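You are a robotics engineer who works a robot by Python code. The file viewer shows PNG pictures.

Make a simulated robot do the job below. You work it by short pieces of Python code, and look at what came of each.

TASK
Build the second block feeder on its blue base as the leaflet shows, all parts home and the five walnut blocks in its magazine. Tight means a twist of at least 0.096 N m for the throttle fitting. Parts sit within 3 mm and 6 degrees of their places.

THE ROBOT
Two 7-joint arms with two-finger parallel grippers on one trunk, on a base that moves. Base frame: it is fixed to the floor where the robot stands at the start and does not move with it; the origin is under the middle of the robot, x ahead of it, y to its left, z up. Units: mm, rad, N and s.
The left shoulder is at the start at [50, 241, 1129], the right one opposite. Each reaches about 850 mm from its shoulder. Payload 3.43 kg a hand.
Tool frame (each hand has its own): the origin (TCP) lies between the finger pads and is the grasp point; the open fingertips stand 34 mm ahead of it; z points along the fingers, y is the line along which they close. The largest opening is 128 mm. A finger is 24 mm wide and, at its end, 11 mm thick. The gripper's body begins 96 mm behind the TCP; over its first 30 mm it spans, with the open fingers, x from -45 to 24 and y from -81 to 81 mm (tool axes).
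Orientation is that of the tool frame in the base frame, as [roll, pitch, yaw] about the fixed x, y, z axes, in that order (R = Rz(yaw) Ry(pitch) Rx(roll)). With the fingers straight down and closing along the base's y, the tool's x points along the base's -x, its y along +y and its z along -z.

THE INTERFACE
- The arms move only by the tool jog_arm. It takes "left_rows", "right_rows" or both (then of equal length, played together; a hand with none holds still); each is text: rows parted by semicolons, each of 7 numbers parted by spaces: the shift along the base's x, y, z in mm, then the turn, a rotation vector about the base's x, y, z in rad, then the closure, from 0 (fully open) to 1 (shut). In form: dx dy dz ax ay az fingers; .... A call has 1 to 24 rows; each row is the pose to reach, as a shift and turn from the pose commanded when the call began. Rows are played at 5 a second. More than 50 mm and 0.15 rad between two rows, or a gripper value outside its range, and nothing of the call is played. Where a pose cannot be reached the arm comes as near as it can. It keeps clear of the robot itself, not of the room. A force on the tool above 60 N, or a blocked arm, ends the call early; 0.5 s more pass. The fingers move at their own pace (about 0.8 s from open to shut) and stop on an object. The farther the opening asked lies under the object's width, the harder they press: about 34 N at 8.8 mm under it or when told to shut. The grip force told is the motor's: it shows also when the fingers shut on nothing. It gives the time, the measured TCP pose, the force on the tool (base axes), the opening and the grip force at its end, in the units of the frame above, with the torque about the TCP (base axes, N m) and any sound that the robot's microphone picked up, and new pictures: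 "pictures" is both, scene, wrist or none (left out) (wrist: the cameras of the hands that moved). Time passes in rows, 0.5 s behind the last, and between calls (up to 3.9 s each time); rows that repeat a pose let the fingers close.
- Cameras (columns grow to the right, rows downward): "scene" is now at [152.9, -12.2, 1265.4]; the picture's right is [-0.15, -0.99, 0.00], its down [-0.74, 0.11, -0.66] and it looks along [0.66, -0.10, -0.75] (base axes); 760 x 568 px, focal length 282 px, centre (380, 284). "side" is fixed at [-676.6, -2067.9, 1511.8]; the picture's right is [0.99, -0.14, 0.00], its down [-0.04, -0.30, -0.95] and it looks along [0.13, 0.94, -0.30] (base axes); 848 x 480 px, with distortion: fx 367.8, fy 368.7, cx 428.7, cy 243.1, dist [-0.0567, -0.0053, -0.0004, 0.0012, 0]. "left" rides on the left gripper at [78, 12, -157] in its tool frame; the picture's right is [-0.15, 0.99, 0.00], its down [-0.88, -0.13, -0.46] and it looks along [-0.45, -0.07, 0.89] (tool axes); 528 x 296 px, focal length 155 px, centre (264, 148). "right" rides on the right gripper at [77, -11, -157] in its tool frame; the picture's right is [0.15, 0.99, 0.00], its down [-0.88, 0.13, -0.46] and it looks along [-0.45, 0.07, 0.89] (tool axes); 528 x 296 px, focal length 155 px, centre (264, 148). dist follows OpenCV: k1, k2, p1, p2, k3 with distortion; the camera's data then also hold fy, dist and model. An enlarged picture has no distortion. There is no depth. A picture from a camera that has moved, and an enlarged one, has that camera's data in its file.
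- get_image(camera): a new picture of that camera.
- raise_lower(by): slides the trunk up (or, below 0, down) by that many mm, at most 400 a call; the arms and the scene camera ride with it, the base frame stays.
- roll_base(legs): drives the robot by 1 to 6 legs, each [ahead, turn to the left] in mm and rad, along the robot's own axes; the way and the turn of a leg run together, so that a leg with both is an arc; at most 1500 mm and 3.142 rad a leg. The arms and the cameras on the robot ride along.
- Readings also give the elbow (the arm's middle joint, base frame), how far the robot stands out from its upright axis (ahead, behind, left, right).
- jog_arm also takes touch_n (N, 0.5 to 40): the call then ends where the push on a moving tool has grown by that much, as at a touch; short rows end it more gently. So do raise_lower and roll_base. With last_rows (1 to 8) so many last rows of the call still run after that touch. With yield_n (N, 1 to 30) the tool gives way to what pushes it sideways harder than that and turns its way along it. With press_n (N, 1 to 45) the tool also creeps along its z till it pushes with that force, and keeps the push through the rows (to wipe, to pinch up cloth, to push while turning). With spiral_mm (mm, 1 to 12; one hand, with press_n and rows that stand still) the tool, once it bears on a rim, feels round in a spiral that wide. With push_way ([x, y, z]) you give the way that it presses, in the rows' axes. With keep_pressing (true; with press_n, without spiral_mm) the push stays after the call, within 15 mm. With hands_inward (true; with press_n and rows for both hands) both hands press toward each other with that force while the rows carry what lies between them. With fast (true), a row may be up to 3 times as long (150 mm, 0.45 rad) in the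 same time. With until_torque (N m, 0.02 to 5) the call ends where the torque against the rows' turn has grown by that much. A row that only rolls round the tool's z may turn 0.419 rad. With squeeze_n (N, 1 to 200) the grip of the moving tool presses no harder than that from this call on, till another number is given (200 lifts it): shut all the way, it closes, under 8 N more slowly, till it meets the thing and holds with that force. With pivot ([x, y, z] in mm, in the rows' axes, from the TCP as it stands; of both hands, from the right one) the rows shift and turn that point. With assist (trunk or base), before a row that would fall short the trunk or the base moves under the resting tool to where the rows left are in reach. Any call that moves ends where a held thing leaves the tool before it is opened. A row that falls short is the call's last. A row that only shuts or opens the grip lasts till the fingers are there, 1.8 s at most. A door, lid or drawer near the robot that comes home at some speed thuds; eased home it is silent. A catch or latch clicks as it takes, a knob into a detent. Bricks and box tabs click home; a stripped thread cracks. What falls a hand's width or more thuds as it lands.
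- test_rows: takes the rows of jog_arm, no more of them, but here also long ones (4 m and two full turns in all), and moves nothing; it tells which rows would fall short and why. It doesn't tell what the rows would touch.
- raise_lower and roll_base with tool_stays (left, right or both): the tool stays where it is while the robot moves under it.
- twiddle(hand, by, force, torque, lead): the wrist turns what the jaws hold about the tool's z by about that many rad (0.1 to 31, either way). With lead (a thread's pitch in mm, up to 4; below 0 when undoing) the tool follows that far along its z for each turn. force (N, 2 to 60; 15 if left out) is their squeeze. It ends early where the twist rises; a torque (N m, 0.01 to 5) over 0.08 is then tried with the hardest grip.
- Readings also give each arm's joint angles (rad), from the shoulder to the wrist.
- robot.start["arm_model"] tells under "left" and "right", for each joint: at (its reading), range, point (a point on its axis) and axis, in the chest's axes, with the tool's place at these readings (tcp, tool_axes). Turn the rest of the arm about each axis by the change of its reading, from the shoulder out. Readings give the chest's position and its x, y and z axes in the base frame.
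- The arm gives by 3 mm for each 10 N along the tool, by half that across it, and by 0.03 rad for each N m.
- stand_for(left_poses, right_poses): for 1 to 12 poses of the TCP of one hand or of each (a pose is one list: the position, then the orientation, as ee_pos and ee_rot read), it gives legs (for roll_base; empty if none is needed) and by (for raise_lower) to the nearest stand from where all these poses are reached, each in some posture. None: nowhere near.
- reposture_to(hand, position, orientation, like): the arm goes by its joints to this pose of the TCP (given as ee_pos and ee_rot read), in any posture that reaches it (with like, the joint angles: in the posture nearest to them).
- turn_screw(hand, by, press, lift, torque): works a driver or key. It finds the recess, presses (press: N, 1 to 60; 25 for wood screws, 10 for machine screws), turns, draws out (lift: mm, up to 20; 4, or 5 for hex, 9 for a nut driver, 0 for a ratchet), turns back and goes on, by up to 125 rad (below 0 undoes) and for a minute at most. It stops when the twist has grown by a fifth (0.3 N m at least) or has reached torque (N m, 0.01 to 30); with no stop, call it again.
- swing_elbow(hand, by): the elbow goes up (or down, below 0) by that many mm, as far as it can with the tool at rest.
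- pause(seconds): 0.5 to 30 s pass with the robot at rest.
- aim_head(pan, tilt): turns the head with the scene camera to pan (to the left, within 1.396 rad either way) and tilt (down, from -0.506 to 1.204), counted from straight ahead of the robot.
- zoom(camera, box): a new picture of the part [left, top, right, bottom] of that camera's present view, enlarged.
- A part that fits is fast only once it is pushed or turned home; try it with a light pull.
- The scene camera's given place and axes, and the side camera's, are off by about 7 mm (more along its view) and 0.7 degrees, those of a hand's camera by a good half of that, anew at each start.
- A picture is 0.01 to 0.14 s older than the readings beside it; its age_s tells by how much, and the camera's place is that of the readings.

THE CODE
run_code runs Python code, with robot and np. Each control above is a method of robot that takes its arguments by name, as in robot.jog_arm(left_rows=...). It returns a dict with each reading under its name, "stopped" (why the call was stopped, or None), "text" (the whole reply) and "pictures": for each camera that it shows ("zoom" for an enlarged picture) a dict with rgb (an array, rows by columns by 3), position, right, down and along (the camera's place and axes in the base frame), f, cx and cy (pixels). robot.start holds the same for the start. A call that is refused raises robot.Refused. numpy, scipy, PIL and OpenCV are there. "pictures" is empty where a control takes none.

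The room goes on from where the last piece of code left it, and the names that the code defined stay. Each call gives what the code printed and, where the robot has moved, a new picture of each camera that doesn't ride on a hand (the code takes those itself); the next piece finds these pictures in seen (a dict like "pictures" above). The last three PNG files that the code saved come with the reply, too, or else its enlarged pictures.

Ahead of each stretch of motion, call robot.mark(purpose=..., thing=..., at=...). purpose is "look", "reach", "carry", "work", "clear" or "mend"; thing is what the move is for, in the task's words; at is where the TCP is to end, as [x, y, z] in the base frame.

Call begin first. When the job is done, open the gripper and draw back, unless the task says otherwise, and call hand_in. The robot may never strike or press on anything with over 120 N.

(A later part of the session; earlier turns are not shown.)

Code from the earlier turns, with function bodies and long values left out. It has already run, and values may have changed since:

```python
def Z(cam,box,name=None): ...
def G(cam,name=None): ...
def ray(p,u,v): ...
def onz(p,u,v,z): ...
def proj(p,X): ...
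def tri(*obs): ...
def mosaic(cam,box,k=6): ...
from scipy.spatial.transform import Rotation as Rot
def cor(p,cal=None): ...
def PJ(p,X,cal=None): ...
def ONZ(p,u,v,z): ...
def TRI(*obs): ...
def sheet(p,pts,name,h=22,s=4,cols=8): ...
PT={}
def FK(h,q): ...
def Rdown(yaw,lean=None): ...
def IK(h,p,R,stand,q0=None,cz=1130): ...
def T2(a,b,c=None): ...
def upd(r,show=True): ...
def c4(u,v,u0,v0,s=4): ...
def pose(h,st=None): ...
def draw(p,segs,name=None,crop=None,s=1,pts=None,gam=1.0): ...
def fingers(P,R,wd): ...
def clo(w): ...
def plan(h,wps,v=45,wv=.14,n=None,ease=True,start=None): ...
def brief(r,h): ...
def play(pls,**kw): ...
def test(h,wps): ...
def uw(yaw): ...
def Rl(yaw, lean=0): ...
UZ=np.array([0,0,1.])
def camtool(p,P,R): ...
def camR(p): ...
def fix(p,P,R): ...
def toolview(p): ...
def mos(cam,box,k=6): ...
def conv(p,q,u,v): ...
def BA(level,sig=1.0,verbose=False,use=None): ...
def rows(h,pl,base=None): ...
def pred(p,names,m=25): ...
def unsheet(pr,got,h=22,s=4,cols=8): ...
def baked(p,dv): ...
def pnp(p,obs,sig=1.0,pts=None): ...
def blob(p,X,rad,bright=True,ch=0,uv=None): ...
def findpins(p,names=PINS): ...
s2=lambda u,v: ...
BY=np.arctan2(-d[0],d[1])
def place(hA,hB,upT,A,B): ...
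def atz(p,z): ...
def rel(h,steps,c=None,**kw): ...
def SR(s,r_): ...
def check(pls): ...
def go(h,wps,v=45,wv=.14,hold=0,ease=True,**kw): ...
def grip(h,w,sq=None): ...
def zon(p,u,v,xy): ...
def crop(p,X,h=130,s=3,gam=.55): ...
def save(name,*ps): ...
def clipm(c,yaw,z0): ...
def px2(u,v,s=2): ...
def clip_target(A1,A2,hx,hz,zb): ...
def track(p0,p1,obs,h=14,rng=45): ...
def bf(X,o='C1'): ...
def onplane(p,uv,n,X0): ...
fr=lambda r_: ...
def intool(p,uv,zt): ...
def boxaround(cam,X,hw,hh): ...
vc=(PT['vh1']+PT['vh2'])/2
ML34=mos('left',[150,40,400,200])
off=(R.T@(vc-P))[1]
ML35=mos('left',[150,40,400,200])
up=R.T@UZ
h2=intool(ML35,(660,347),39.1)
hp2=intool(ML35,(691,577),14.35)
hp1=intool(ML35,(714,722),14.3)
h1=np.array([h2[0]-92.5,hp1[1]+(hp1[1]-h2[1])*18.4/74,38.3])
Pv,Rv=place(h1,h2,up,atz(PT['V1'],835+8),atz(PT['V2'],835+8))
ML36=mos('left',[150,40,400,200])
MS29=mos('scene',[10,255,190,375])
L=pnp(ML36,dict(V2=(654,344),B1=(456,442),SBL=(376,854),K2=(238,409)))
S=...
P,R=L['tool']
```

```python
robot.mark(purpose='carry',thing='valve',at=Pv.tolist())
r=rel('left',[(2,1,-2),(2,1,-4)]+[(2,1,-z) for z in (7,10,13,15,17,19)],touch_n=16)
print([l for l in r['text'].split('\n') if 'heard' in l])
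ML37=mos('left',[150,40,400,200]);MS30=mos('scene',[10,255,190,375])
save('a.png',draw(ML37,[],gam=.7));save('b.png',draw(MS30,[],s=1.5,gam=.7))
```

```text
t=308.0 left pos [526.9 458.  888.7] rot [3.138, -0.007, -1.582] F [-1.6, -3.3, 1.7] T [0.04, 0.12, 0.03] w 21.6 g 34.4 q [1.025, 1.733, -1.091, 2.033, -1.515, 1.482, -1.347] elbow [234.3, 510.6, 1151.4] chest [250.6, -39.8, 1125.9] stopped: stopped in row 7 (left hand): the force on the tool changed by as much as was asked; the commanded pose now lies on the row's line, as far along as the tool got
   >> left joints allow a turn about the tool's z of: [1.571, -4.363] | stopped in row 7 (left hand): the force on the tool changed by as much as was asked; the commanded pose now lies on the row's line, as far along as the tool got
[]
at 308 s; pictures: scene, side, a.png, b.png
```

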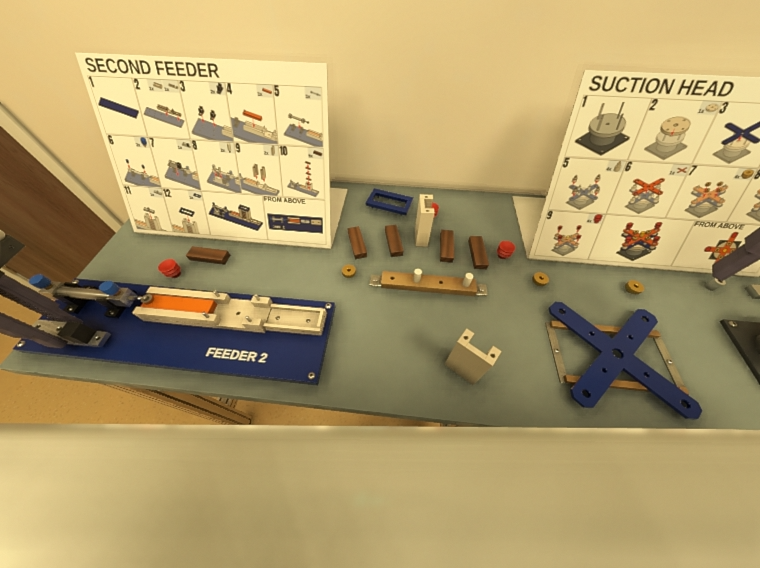

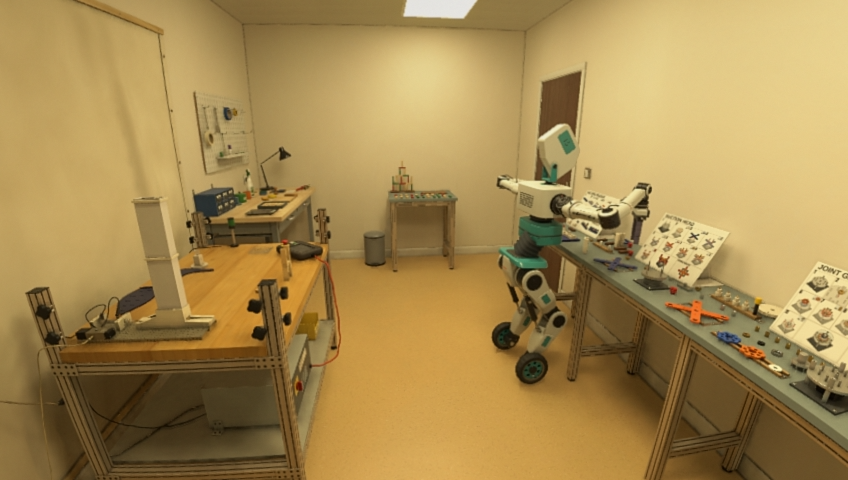

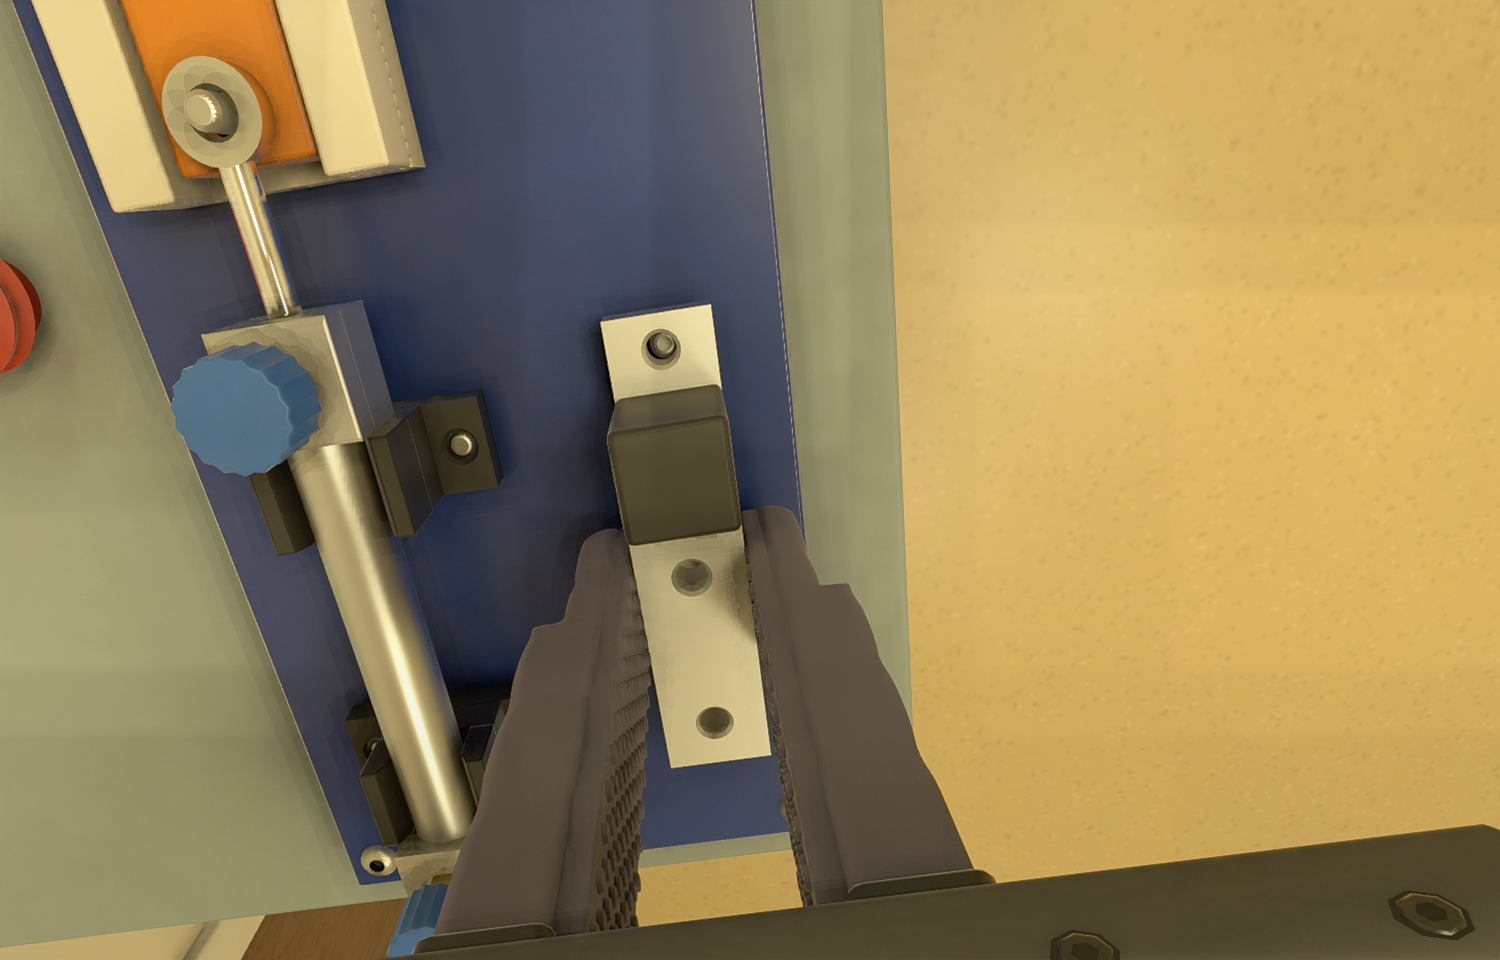

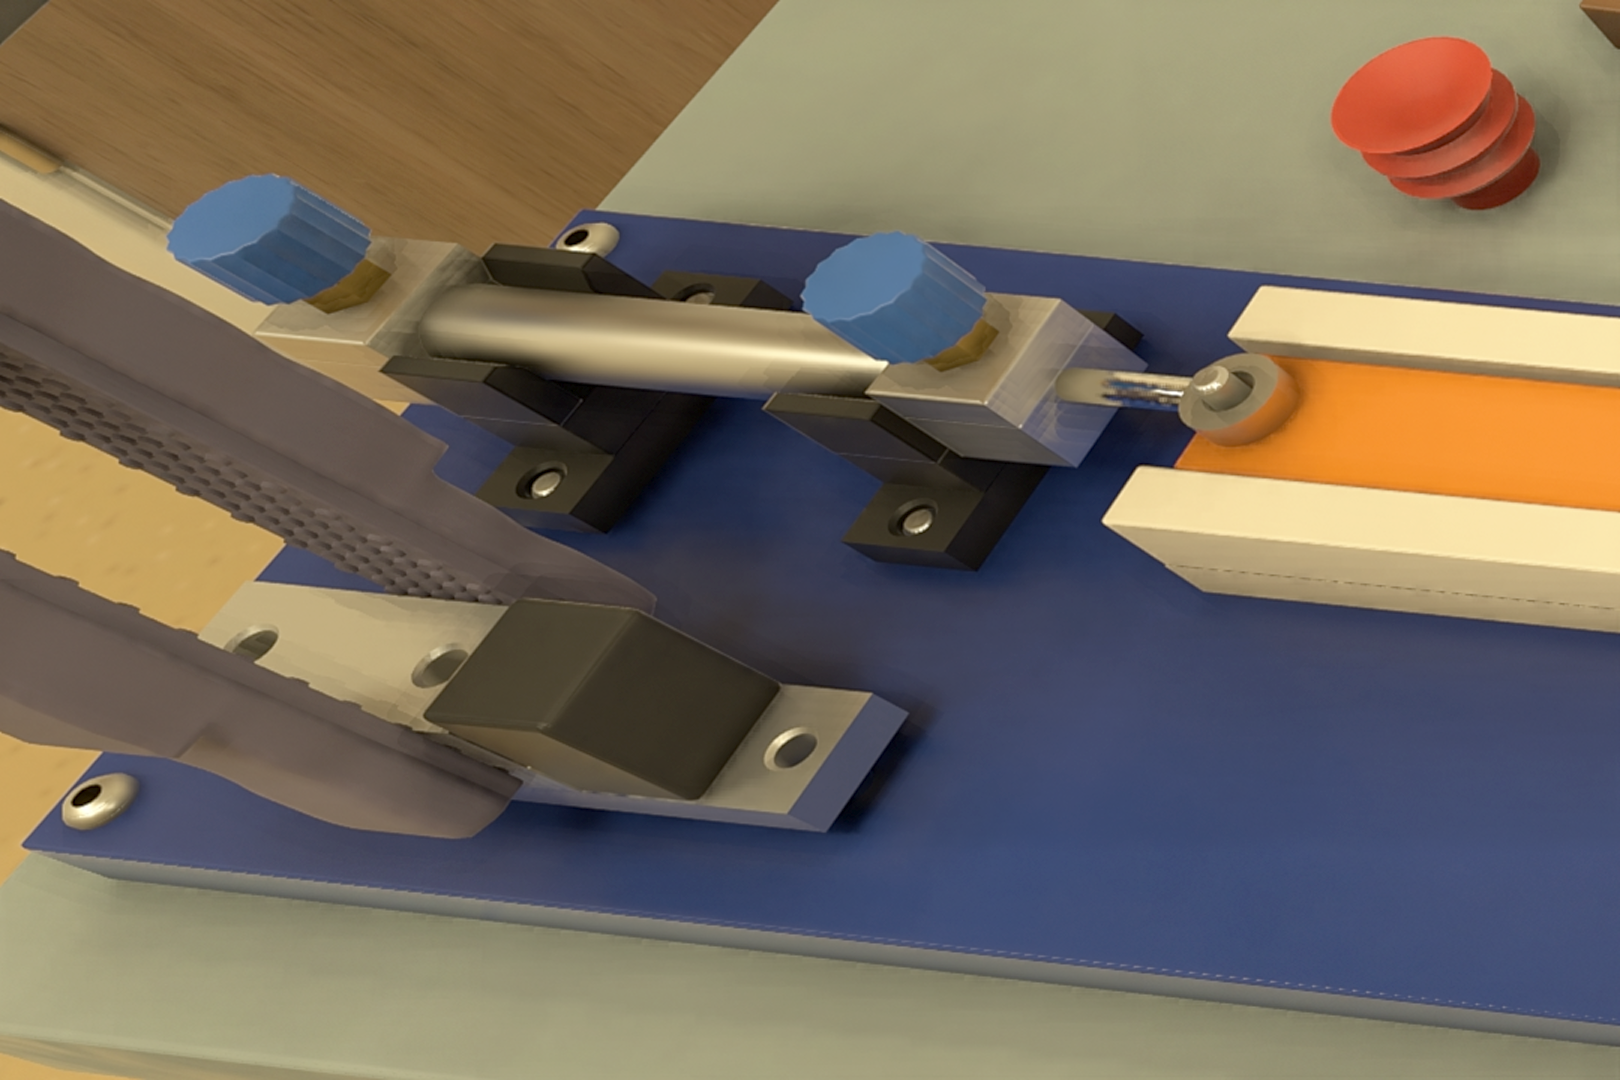

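```python
o=track(ML36,ML37,dict(B1=(456,442),SBL=(376,854),K2=(238,409)));print(o)
L=pnp(ML37,dict(V2=(662,344),B1=(460,444),SBL=(378,864),K2=(234,412)))
S=pnp(MS30,{k:px2(*v,1.5) for k,v in dict(A1=(544,484),B1=(917,521),SFL=(85,796),SBL=(574,237),K2=(868,277),K1=(236,219)).items()})
P,R=L['tool'];print(P,P+R@h1-PT['V1'],P+R@h2-PT['V2'])
print(TRI((L,660,347),(S,*px2(790,749,1.5))),P+R@h2)
print(TRI((L,691,577),(S,*px2(441,666,1.5))),P+R@hp2)
print(TRI((L,714,722),(S,*px2(250,645,1.5))),P+R@hp1)
print('pin in tool',intool(ML37,(662,344),46.8),h2)
c=crop(L,P+R@h2,60,7,.7)
d1=draw(c,[],pts=[P+R@h2,P+R@(h2+[0,0,7.7])])
save('a.png',d1)
print(robot.pause(seconds=.5)['text'][:400]) if False else None
# base edge in the hand picture against the valve's edge
print([bf(ONZ(L,u,v,835)) for u,v in [(752,20),(775,250),(803,520)]])
print([bf(ONZ(L,u,v,z)) for u,v,z in [(601,321,849.9),(711,304,849.9),(670,768,874.3),(770,755,874.3)]],bf(PT['V1']),bf(PT['V2']))
```

```text
{'B1': (460.34354973695366, 443.75276990570893), 'SBL': (376.70760727953814, 865.3736053533331)}
pnp left dv [ 0.67  0.74 -0.85] [0.97 0.19 0.06] res {'V2': [0.3, -1.6], 'B1': [1.9, -0.4], 'SBL': [-1.4, -0.4], 'K2': [-0.4, 2.5]}
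pnp scene dv [ 0.81 -0.03 -0.56] [-0.37  0.79  0.41] res {'A1': [3.1, 0.9], 'B1': [1.5, 1.1], 'SFL': [-1.0, -0.6], 'SBL': [0.3, 0.4], 'K2': [-1.2, -0.3], 'K1': [-0.9, -1.4]}
[526.45 458.6  889.54] [-0.02 -0.37  9.15] [ 0.28 -0.55  9.15]
(array([525.77, 412.01, 849.56]), [0.0, 0.0]) [525.72 411.82 850.84]
(array([526.61, 453.18, 872.41]), [0.1, 0.1]) [526.34 452.06 875.25]
(array([527.24, 487.43, 872.36]), [0.3, 0.3]) [526.82 485.96 875.01]
pin in tool [45.75  0.29 46.8 ] [46.46  0.09 39.1 ]
[array([  7.26, -92.8 , 835.  ]), array([ 47.73, -93.04, 835.  ]), array([107.4 , -93.63, 835.  ])]
[array([ 54.48, -55.99, 849.9 ]), array([ 54.52, -78.12, 849.9 ]), array([145.83, -55.91, 874.3 ]), array([145.8 , -78.03, 874.3 ])] [153.87 -67.2  841.71] [ 61.54 -67.17 841.69]
at 308 s; pictures: a.png
```

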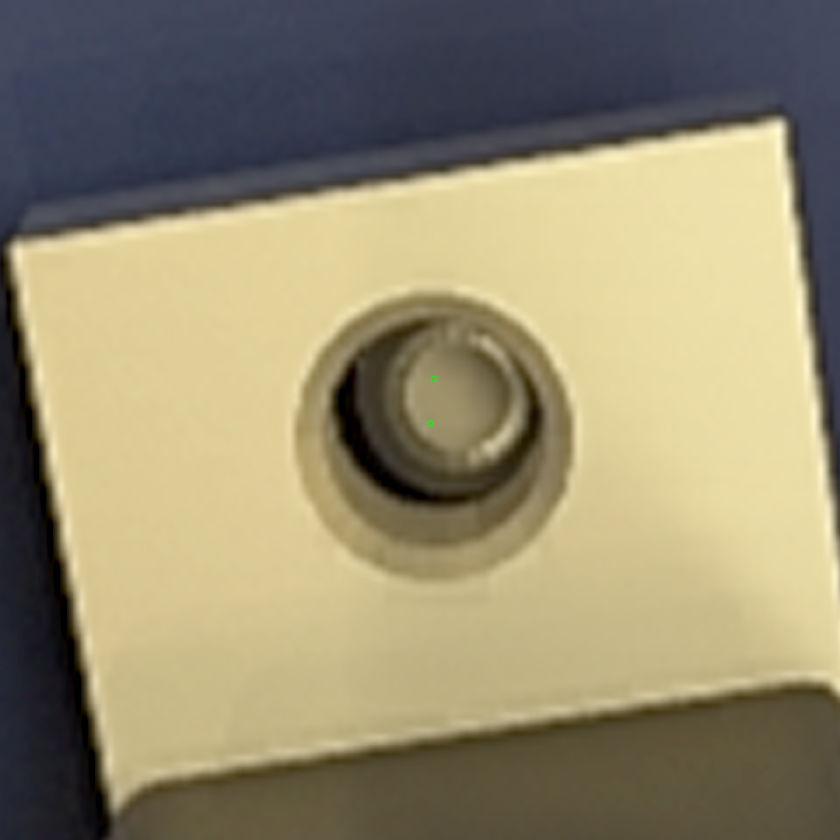

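```python
robot.mark(purpose='mend',thing='valve',at=[526,458.5,881.7])
r=rel('left',[(-1,0,1.5,0,0,.006),(-1,0,1,0,0,.006)]+[(-1,0,-z,0,0,.006) for z in (1.5,4,6.5,9,11,13)],touch_n=16)
print([l for l in r['text'].split('\n') if 'heard' in l])
ML38=mos('left',[150,40,400,200]);MS31=mos('scene',[10,255,190,375])
save('a.png',draw(ML38,[],gam=.7));save('b.png',draw(MS31,[],s=1.5,gam=.7))
P,R=pose('left');save('c.png',crop(ML38,P+R@h2,60,7,.7))
```

```text
t=309.9 left pos [525.5 457.8 886.3] rot [-3.138, -0.012, -1.587] F [-0.4, -3.7, -6.3] T [0.07, 0.02, 0.03] w 21.6 g 33.7 q [1.018, 1.744, -1.096, 2.037, -1.511, 1.461, -1.354] elbow [228.4, 508.6, 1149.3] chest [251.1, -39.1, 1125.8] stopped: stopped in row 7 (left hand): the force on the tool changed by as much as was asked; the commanded pose now lies on the row's line, as far along as the tool got
   >> left joints allow a turn about the tool's z of: [1.571, -4.363] | stopped in row 7 (left hand): the force on the tool changed by as much as was asked; the commanded pose now lies on the row's line, as far along as the tool got
[]
at 310 s; pictures: scene, side, a.png, b.png, c.png
```

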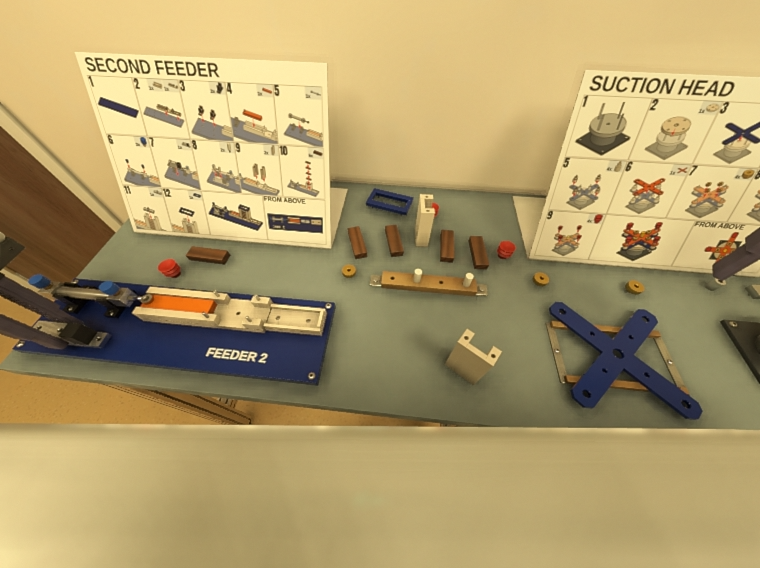

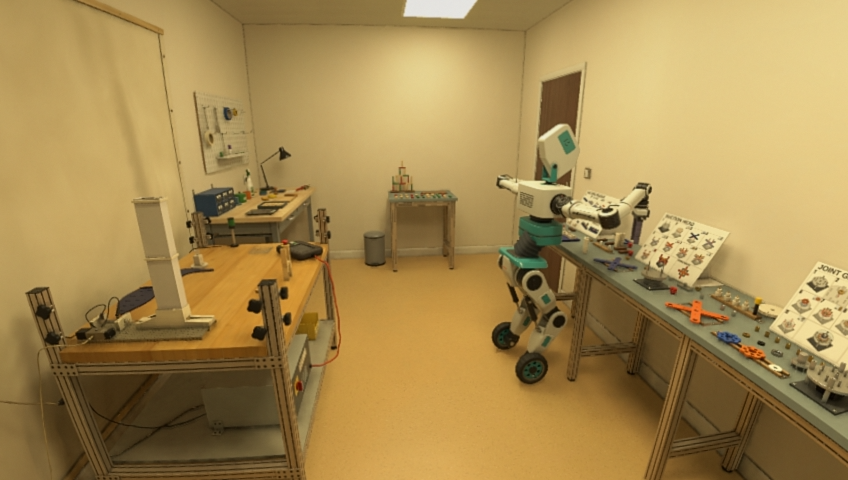

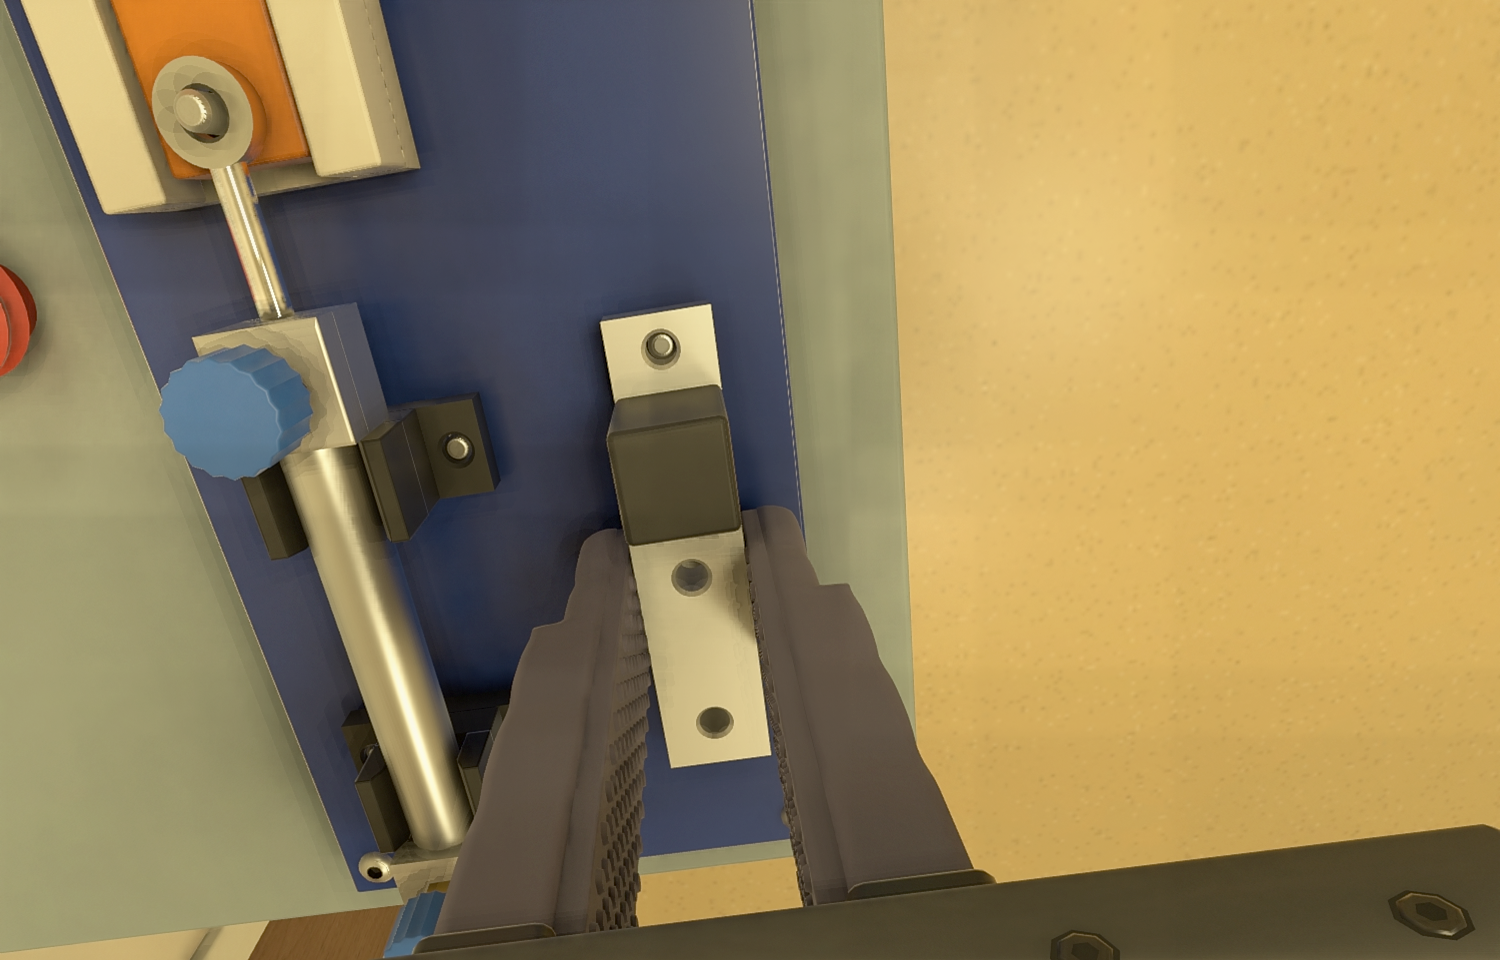

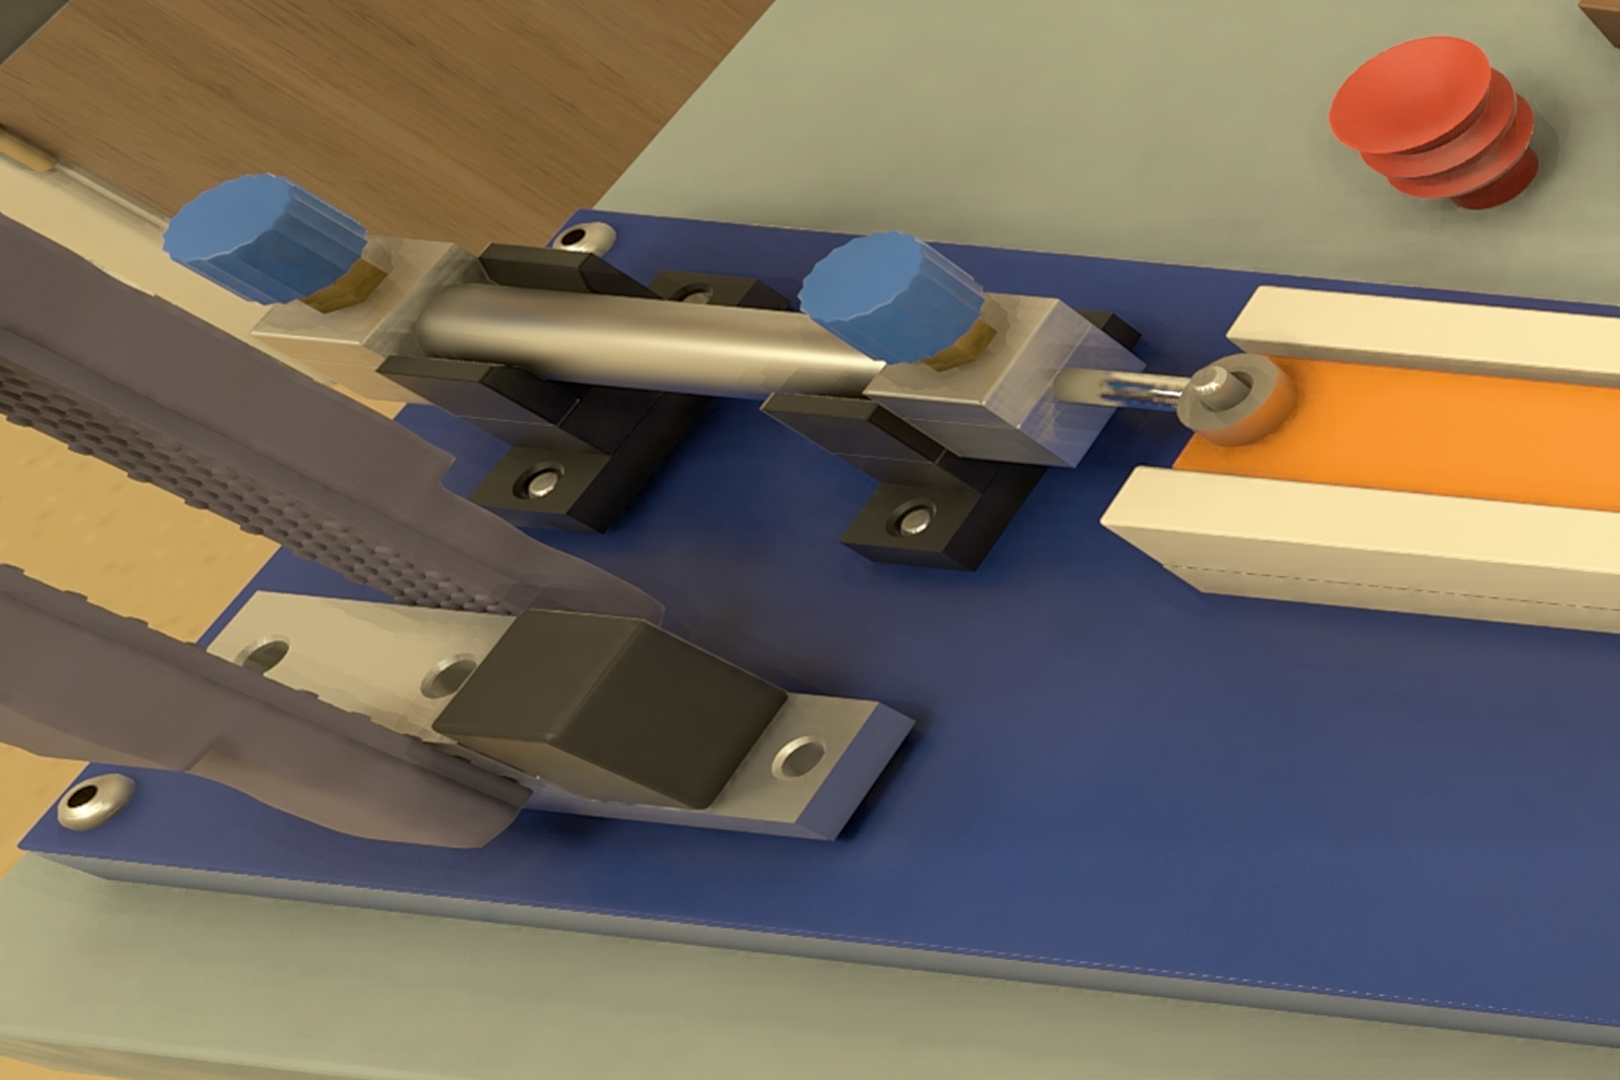

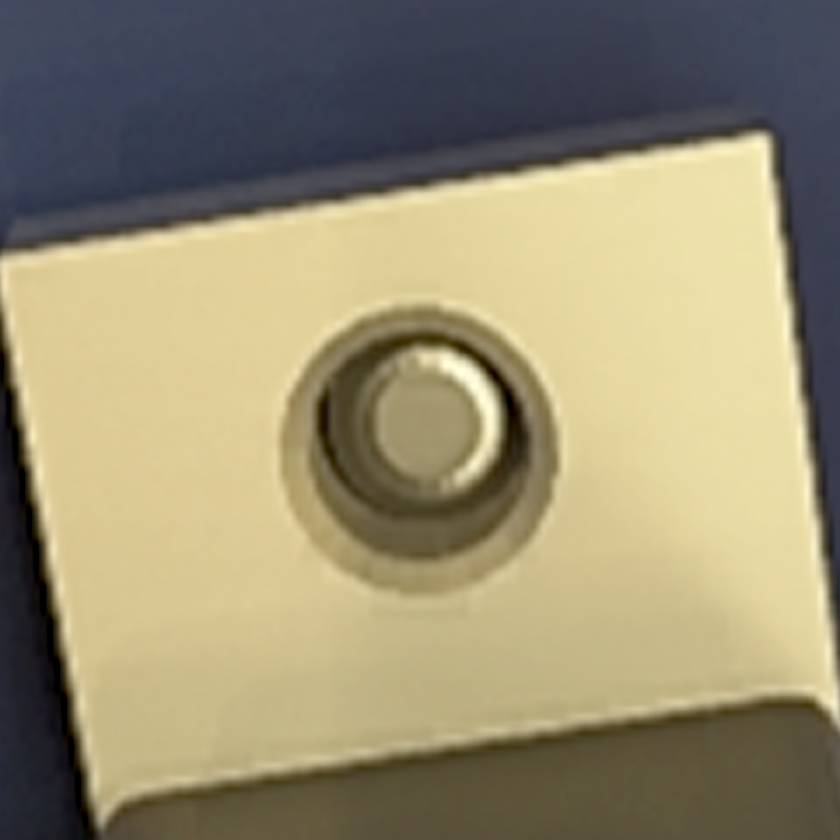

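```python
robot.mark(purpose='work',thing='valve',at=[525.8,458,881.7])
r=rel('left',[(0,-.5,-z) for z in (3,6,9,11,13,15,17,19)],touch_n=33)
print([l for l in r['text'].split('\n') if 'heard' in l])
ML39=mos('left',[150,40,400,200]);MS32=mos('scene',[10,255,190,375])
save('a.png',draw(ML39,[],gam=.7));save('b.png',draw(MS32,[],s=1.5,gam=.7))
P,R=pose('left');save('c.png',crop(ML39,P+R@h2,60,7,.7))
```

```text
t=311.7 left pos [526.8 457.5 882.4] rot [-3.137, -0.005, -1.582] F [-4.6, -2.4, 29.8] T [0.03, 0.35, -0.23] w 21.6 g 33.8 q [1.004, 1.738, -1.1, 2.033, -1.524, 1.445, -1.351] elbow [230.8, 507.8, 1149.6] chest [249.1, -42.1, 1126.0] stopped: None
   >> left joints allow a turn about the tool's z of: [1.571, -4.189] | heard: snap
['heard: snap']
at 312 s; pictures: scene, side, a.png, b.png, c.png
```

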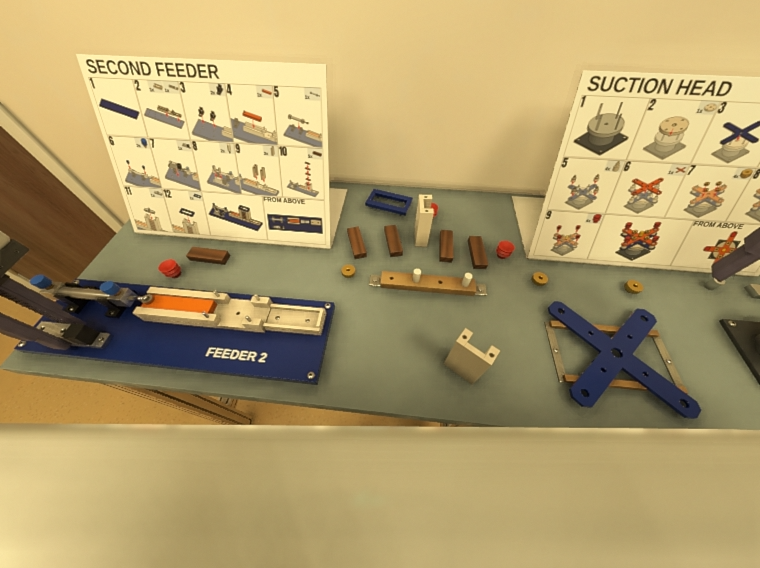

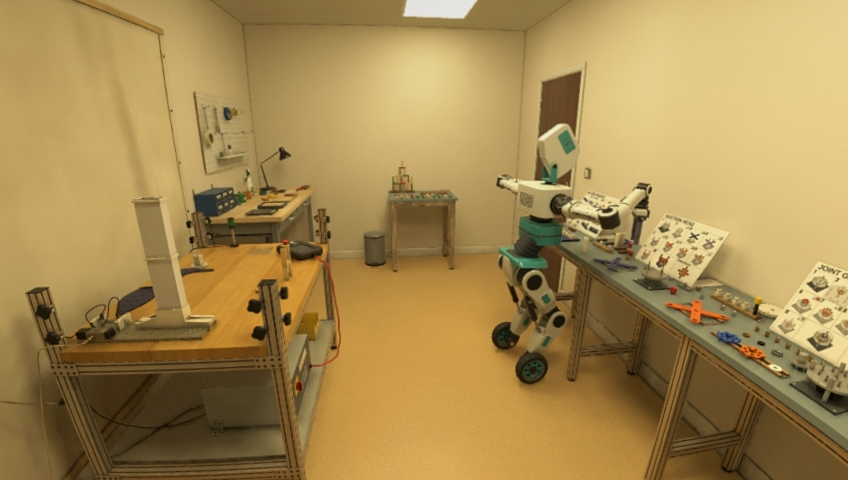

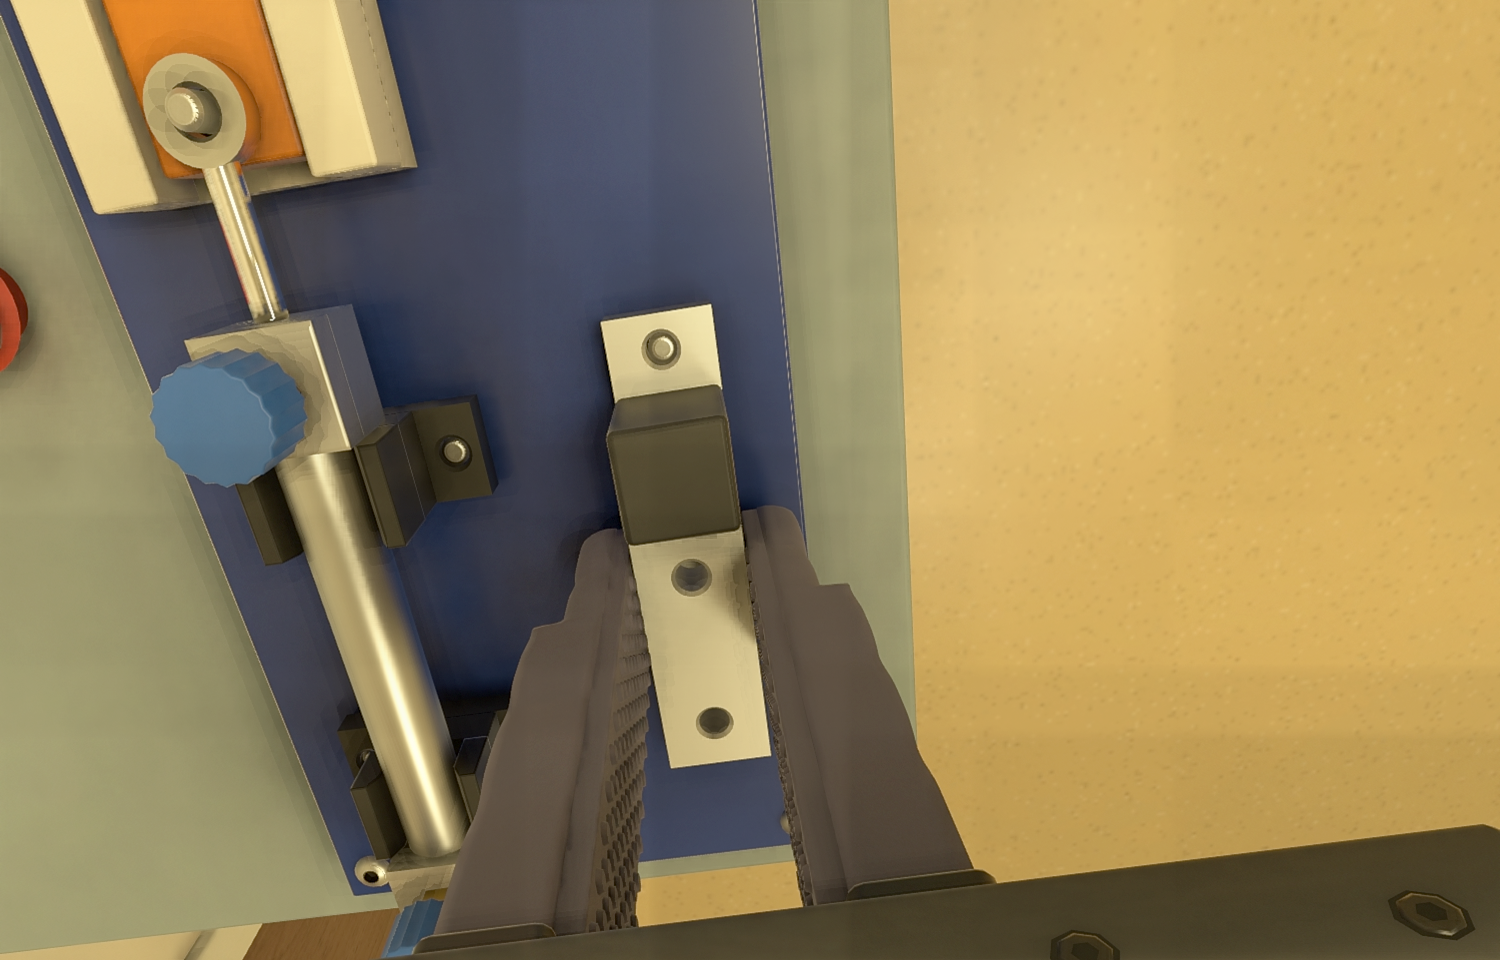

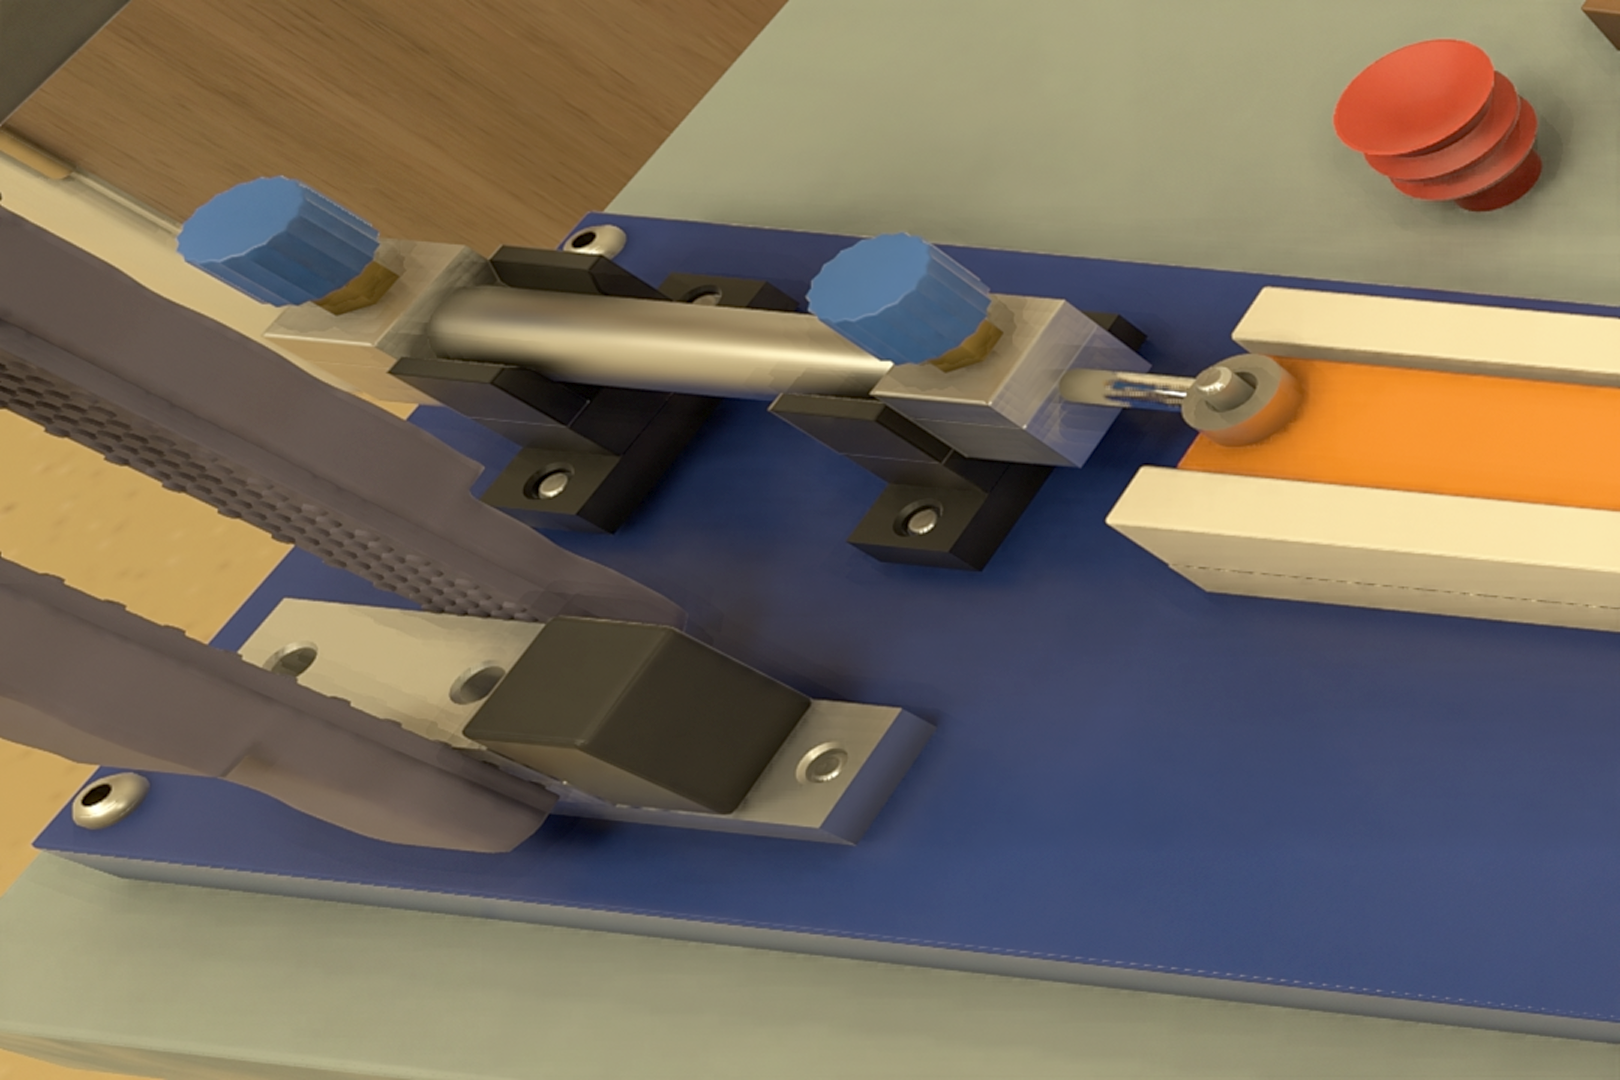

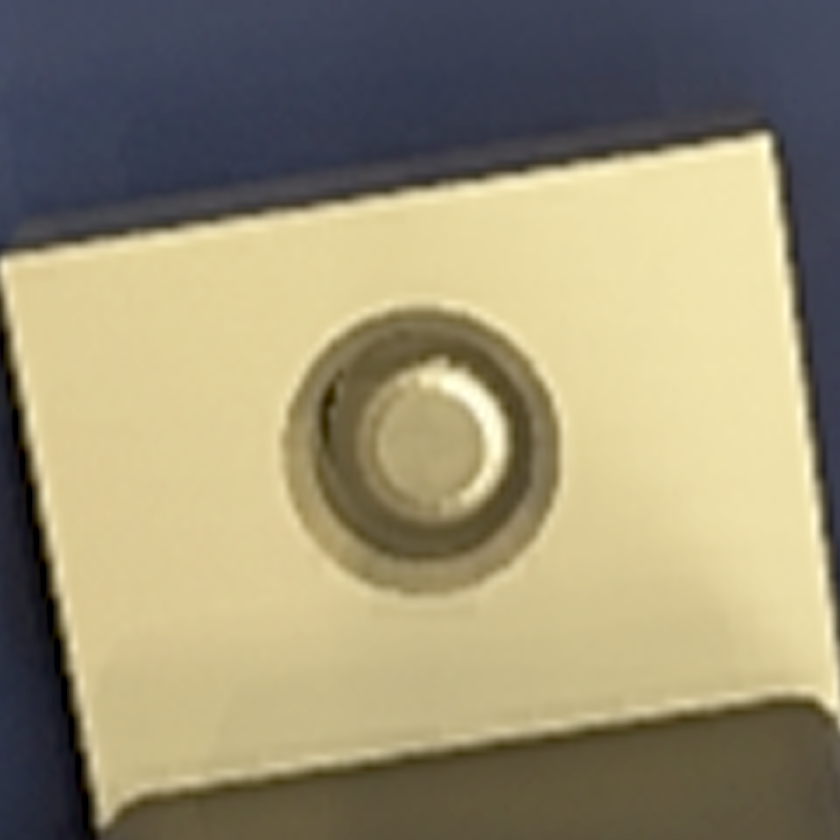

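```python
robot.mark(purpose='clear',thing='valve',at=[526,458,930])
rel('left',[(-.5,-.3,6),(-.7,-.4,12)])
rel('left',[(0,0,0)],c=clo(36))
P,R=pose('left')
Rs=Rl(np.pi/2+BY);Pg=atz(PT['w1']+[0,2,0],877.5)
robot.mark(purpose='reach',thing='first silencer',at=Pg.tolist())
r=go('left',[(atz(P,925),None,clo(36)),(atz(P*.85+Pg*.15,955),Rs,clo(34)),(atz(P*.08+Pg*.92,950),Rs,clo(32)),(atz(Pg,915),Rs,clo(32)),(Pg,Rs,clo(32))],v=45)
ML40=mos('left',[100,0,430,200]);MS33=mos('scene',[330,170,530,310])
save('a.png',draw(ML40,[],gam=.7,s=.9));save('b.png',draw(MS33,[],s=1.3,gam=.7))
```

```text
t=312.4 left pos [526.8 457.5 882.3] rot [-3.139, -0.007, -1.582] F [-2.5, -2.7, 2.7] T [0.23, 0.01, -0.18] w 21.6 g 34.1 q [1.004, 1.742, -1.094, 2.042, -1.522, 1.45, -1.346] elbow [231.3, 513.0, 1153.4] chest [251.2, -40.6, 1125.2] stopped: None
   >> left joints allow a turn about the tool's z of: [1.571, -4.363]
t=313.6 left pos [526.8 457.7 882.6] rot [-3.137, -0.007, -1.582] F [-0.2, -0.1, -0.4] T [0.03, 0.0, 0.01] w 35.4 g 0.1 q [1.004, 1.744, -1.094, 2.044, -1.524, 1.449, -1.344] elbow [231.9, 513.3, 1154.7] chest [251.4, -40.2, 1125.6] stopped: None
   >> left joints allow a turn about the tool's z of: [1.571, -4.363]
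t=317.4 left pos [687.9 -69.7 874.2] rot [3.138, 0.001, -1.586] F [-0.2, 0.3, -0.8] T [0.01, -0.01, 0.01] w 32.3 g 0.1 q [1.499, 0.012, -1.539, 1.396, -1.641, 1.59, -0.283] elbow [590.7, 213.9, 1108.0] chest [250.4, -39.9, 1128.0] stopped: None
   >> left joints allow a turn about the tool's z of: [2.618, -3.316]
   err [-1.52  1.61 -3.3 ] [1.06 3.58 2.14] rows 17
at 317 s; pictures: scene, side, a.png, b.png
```

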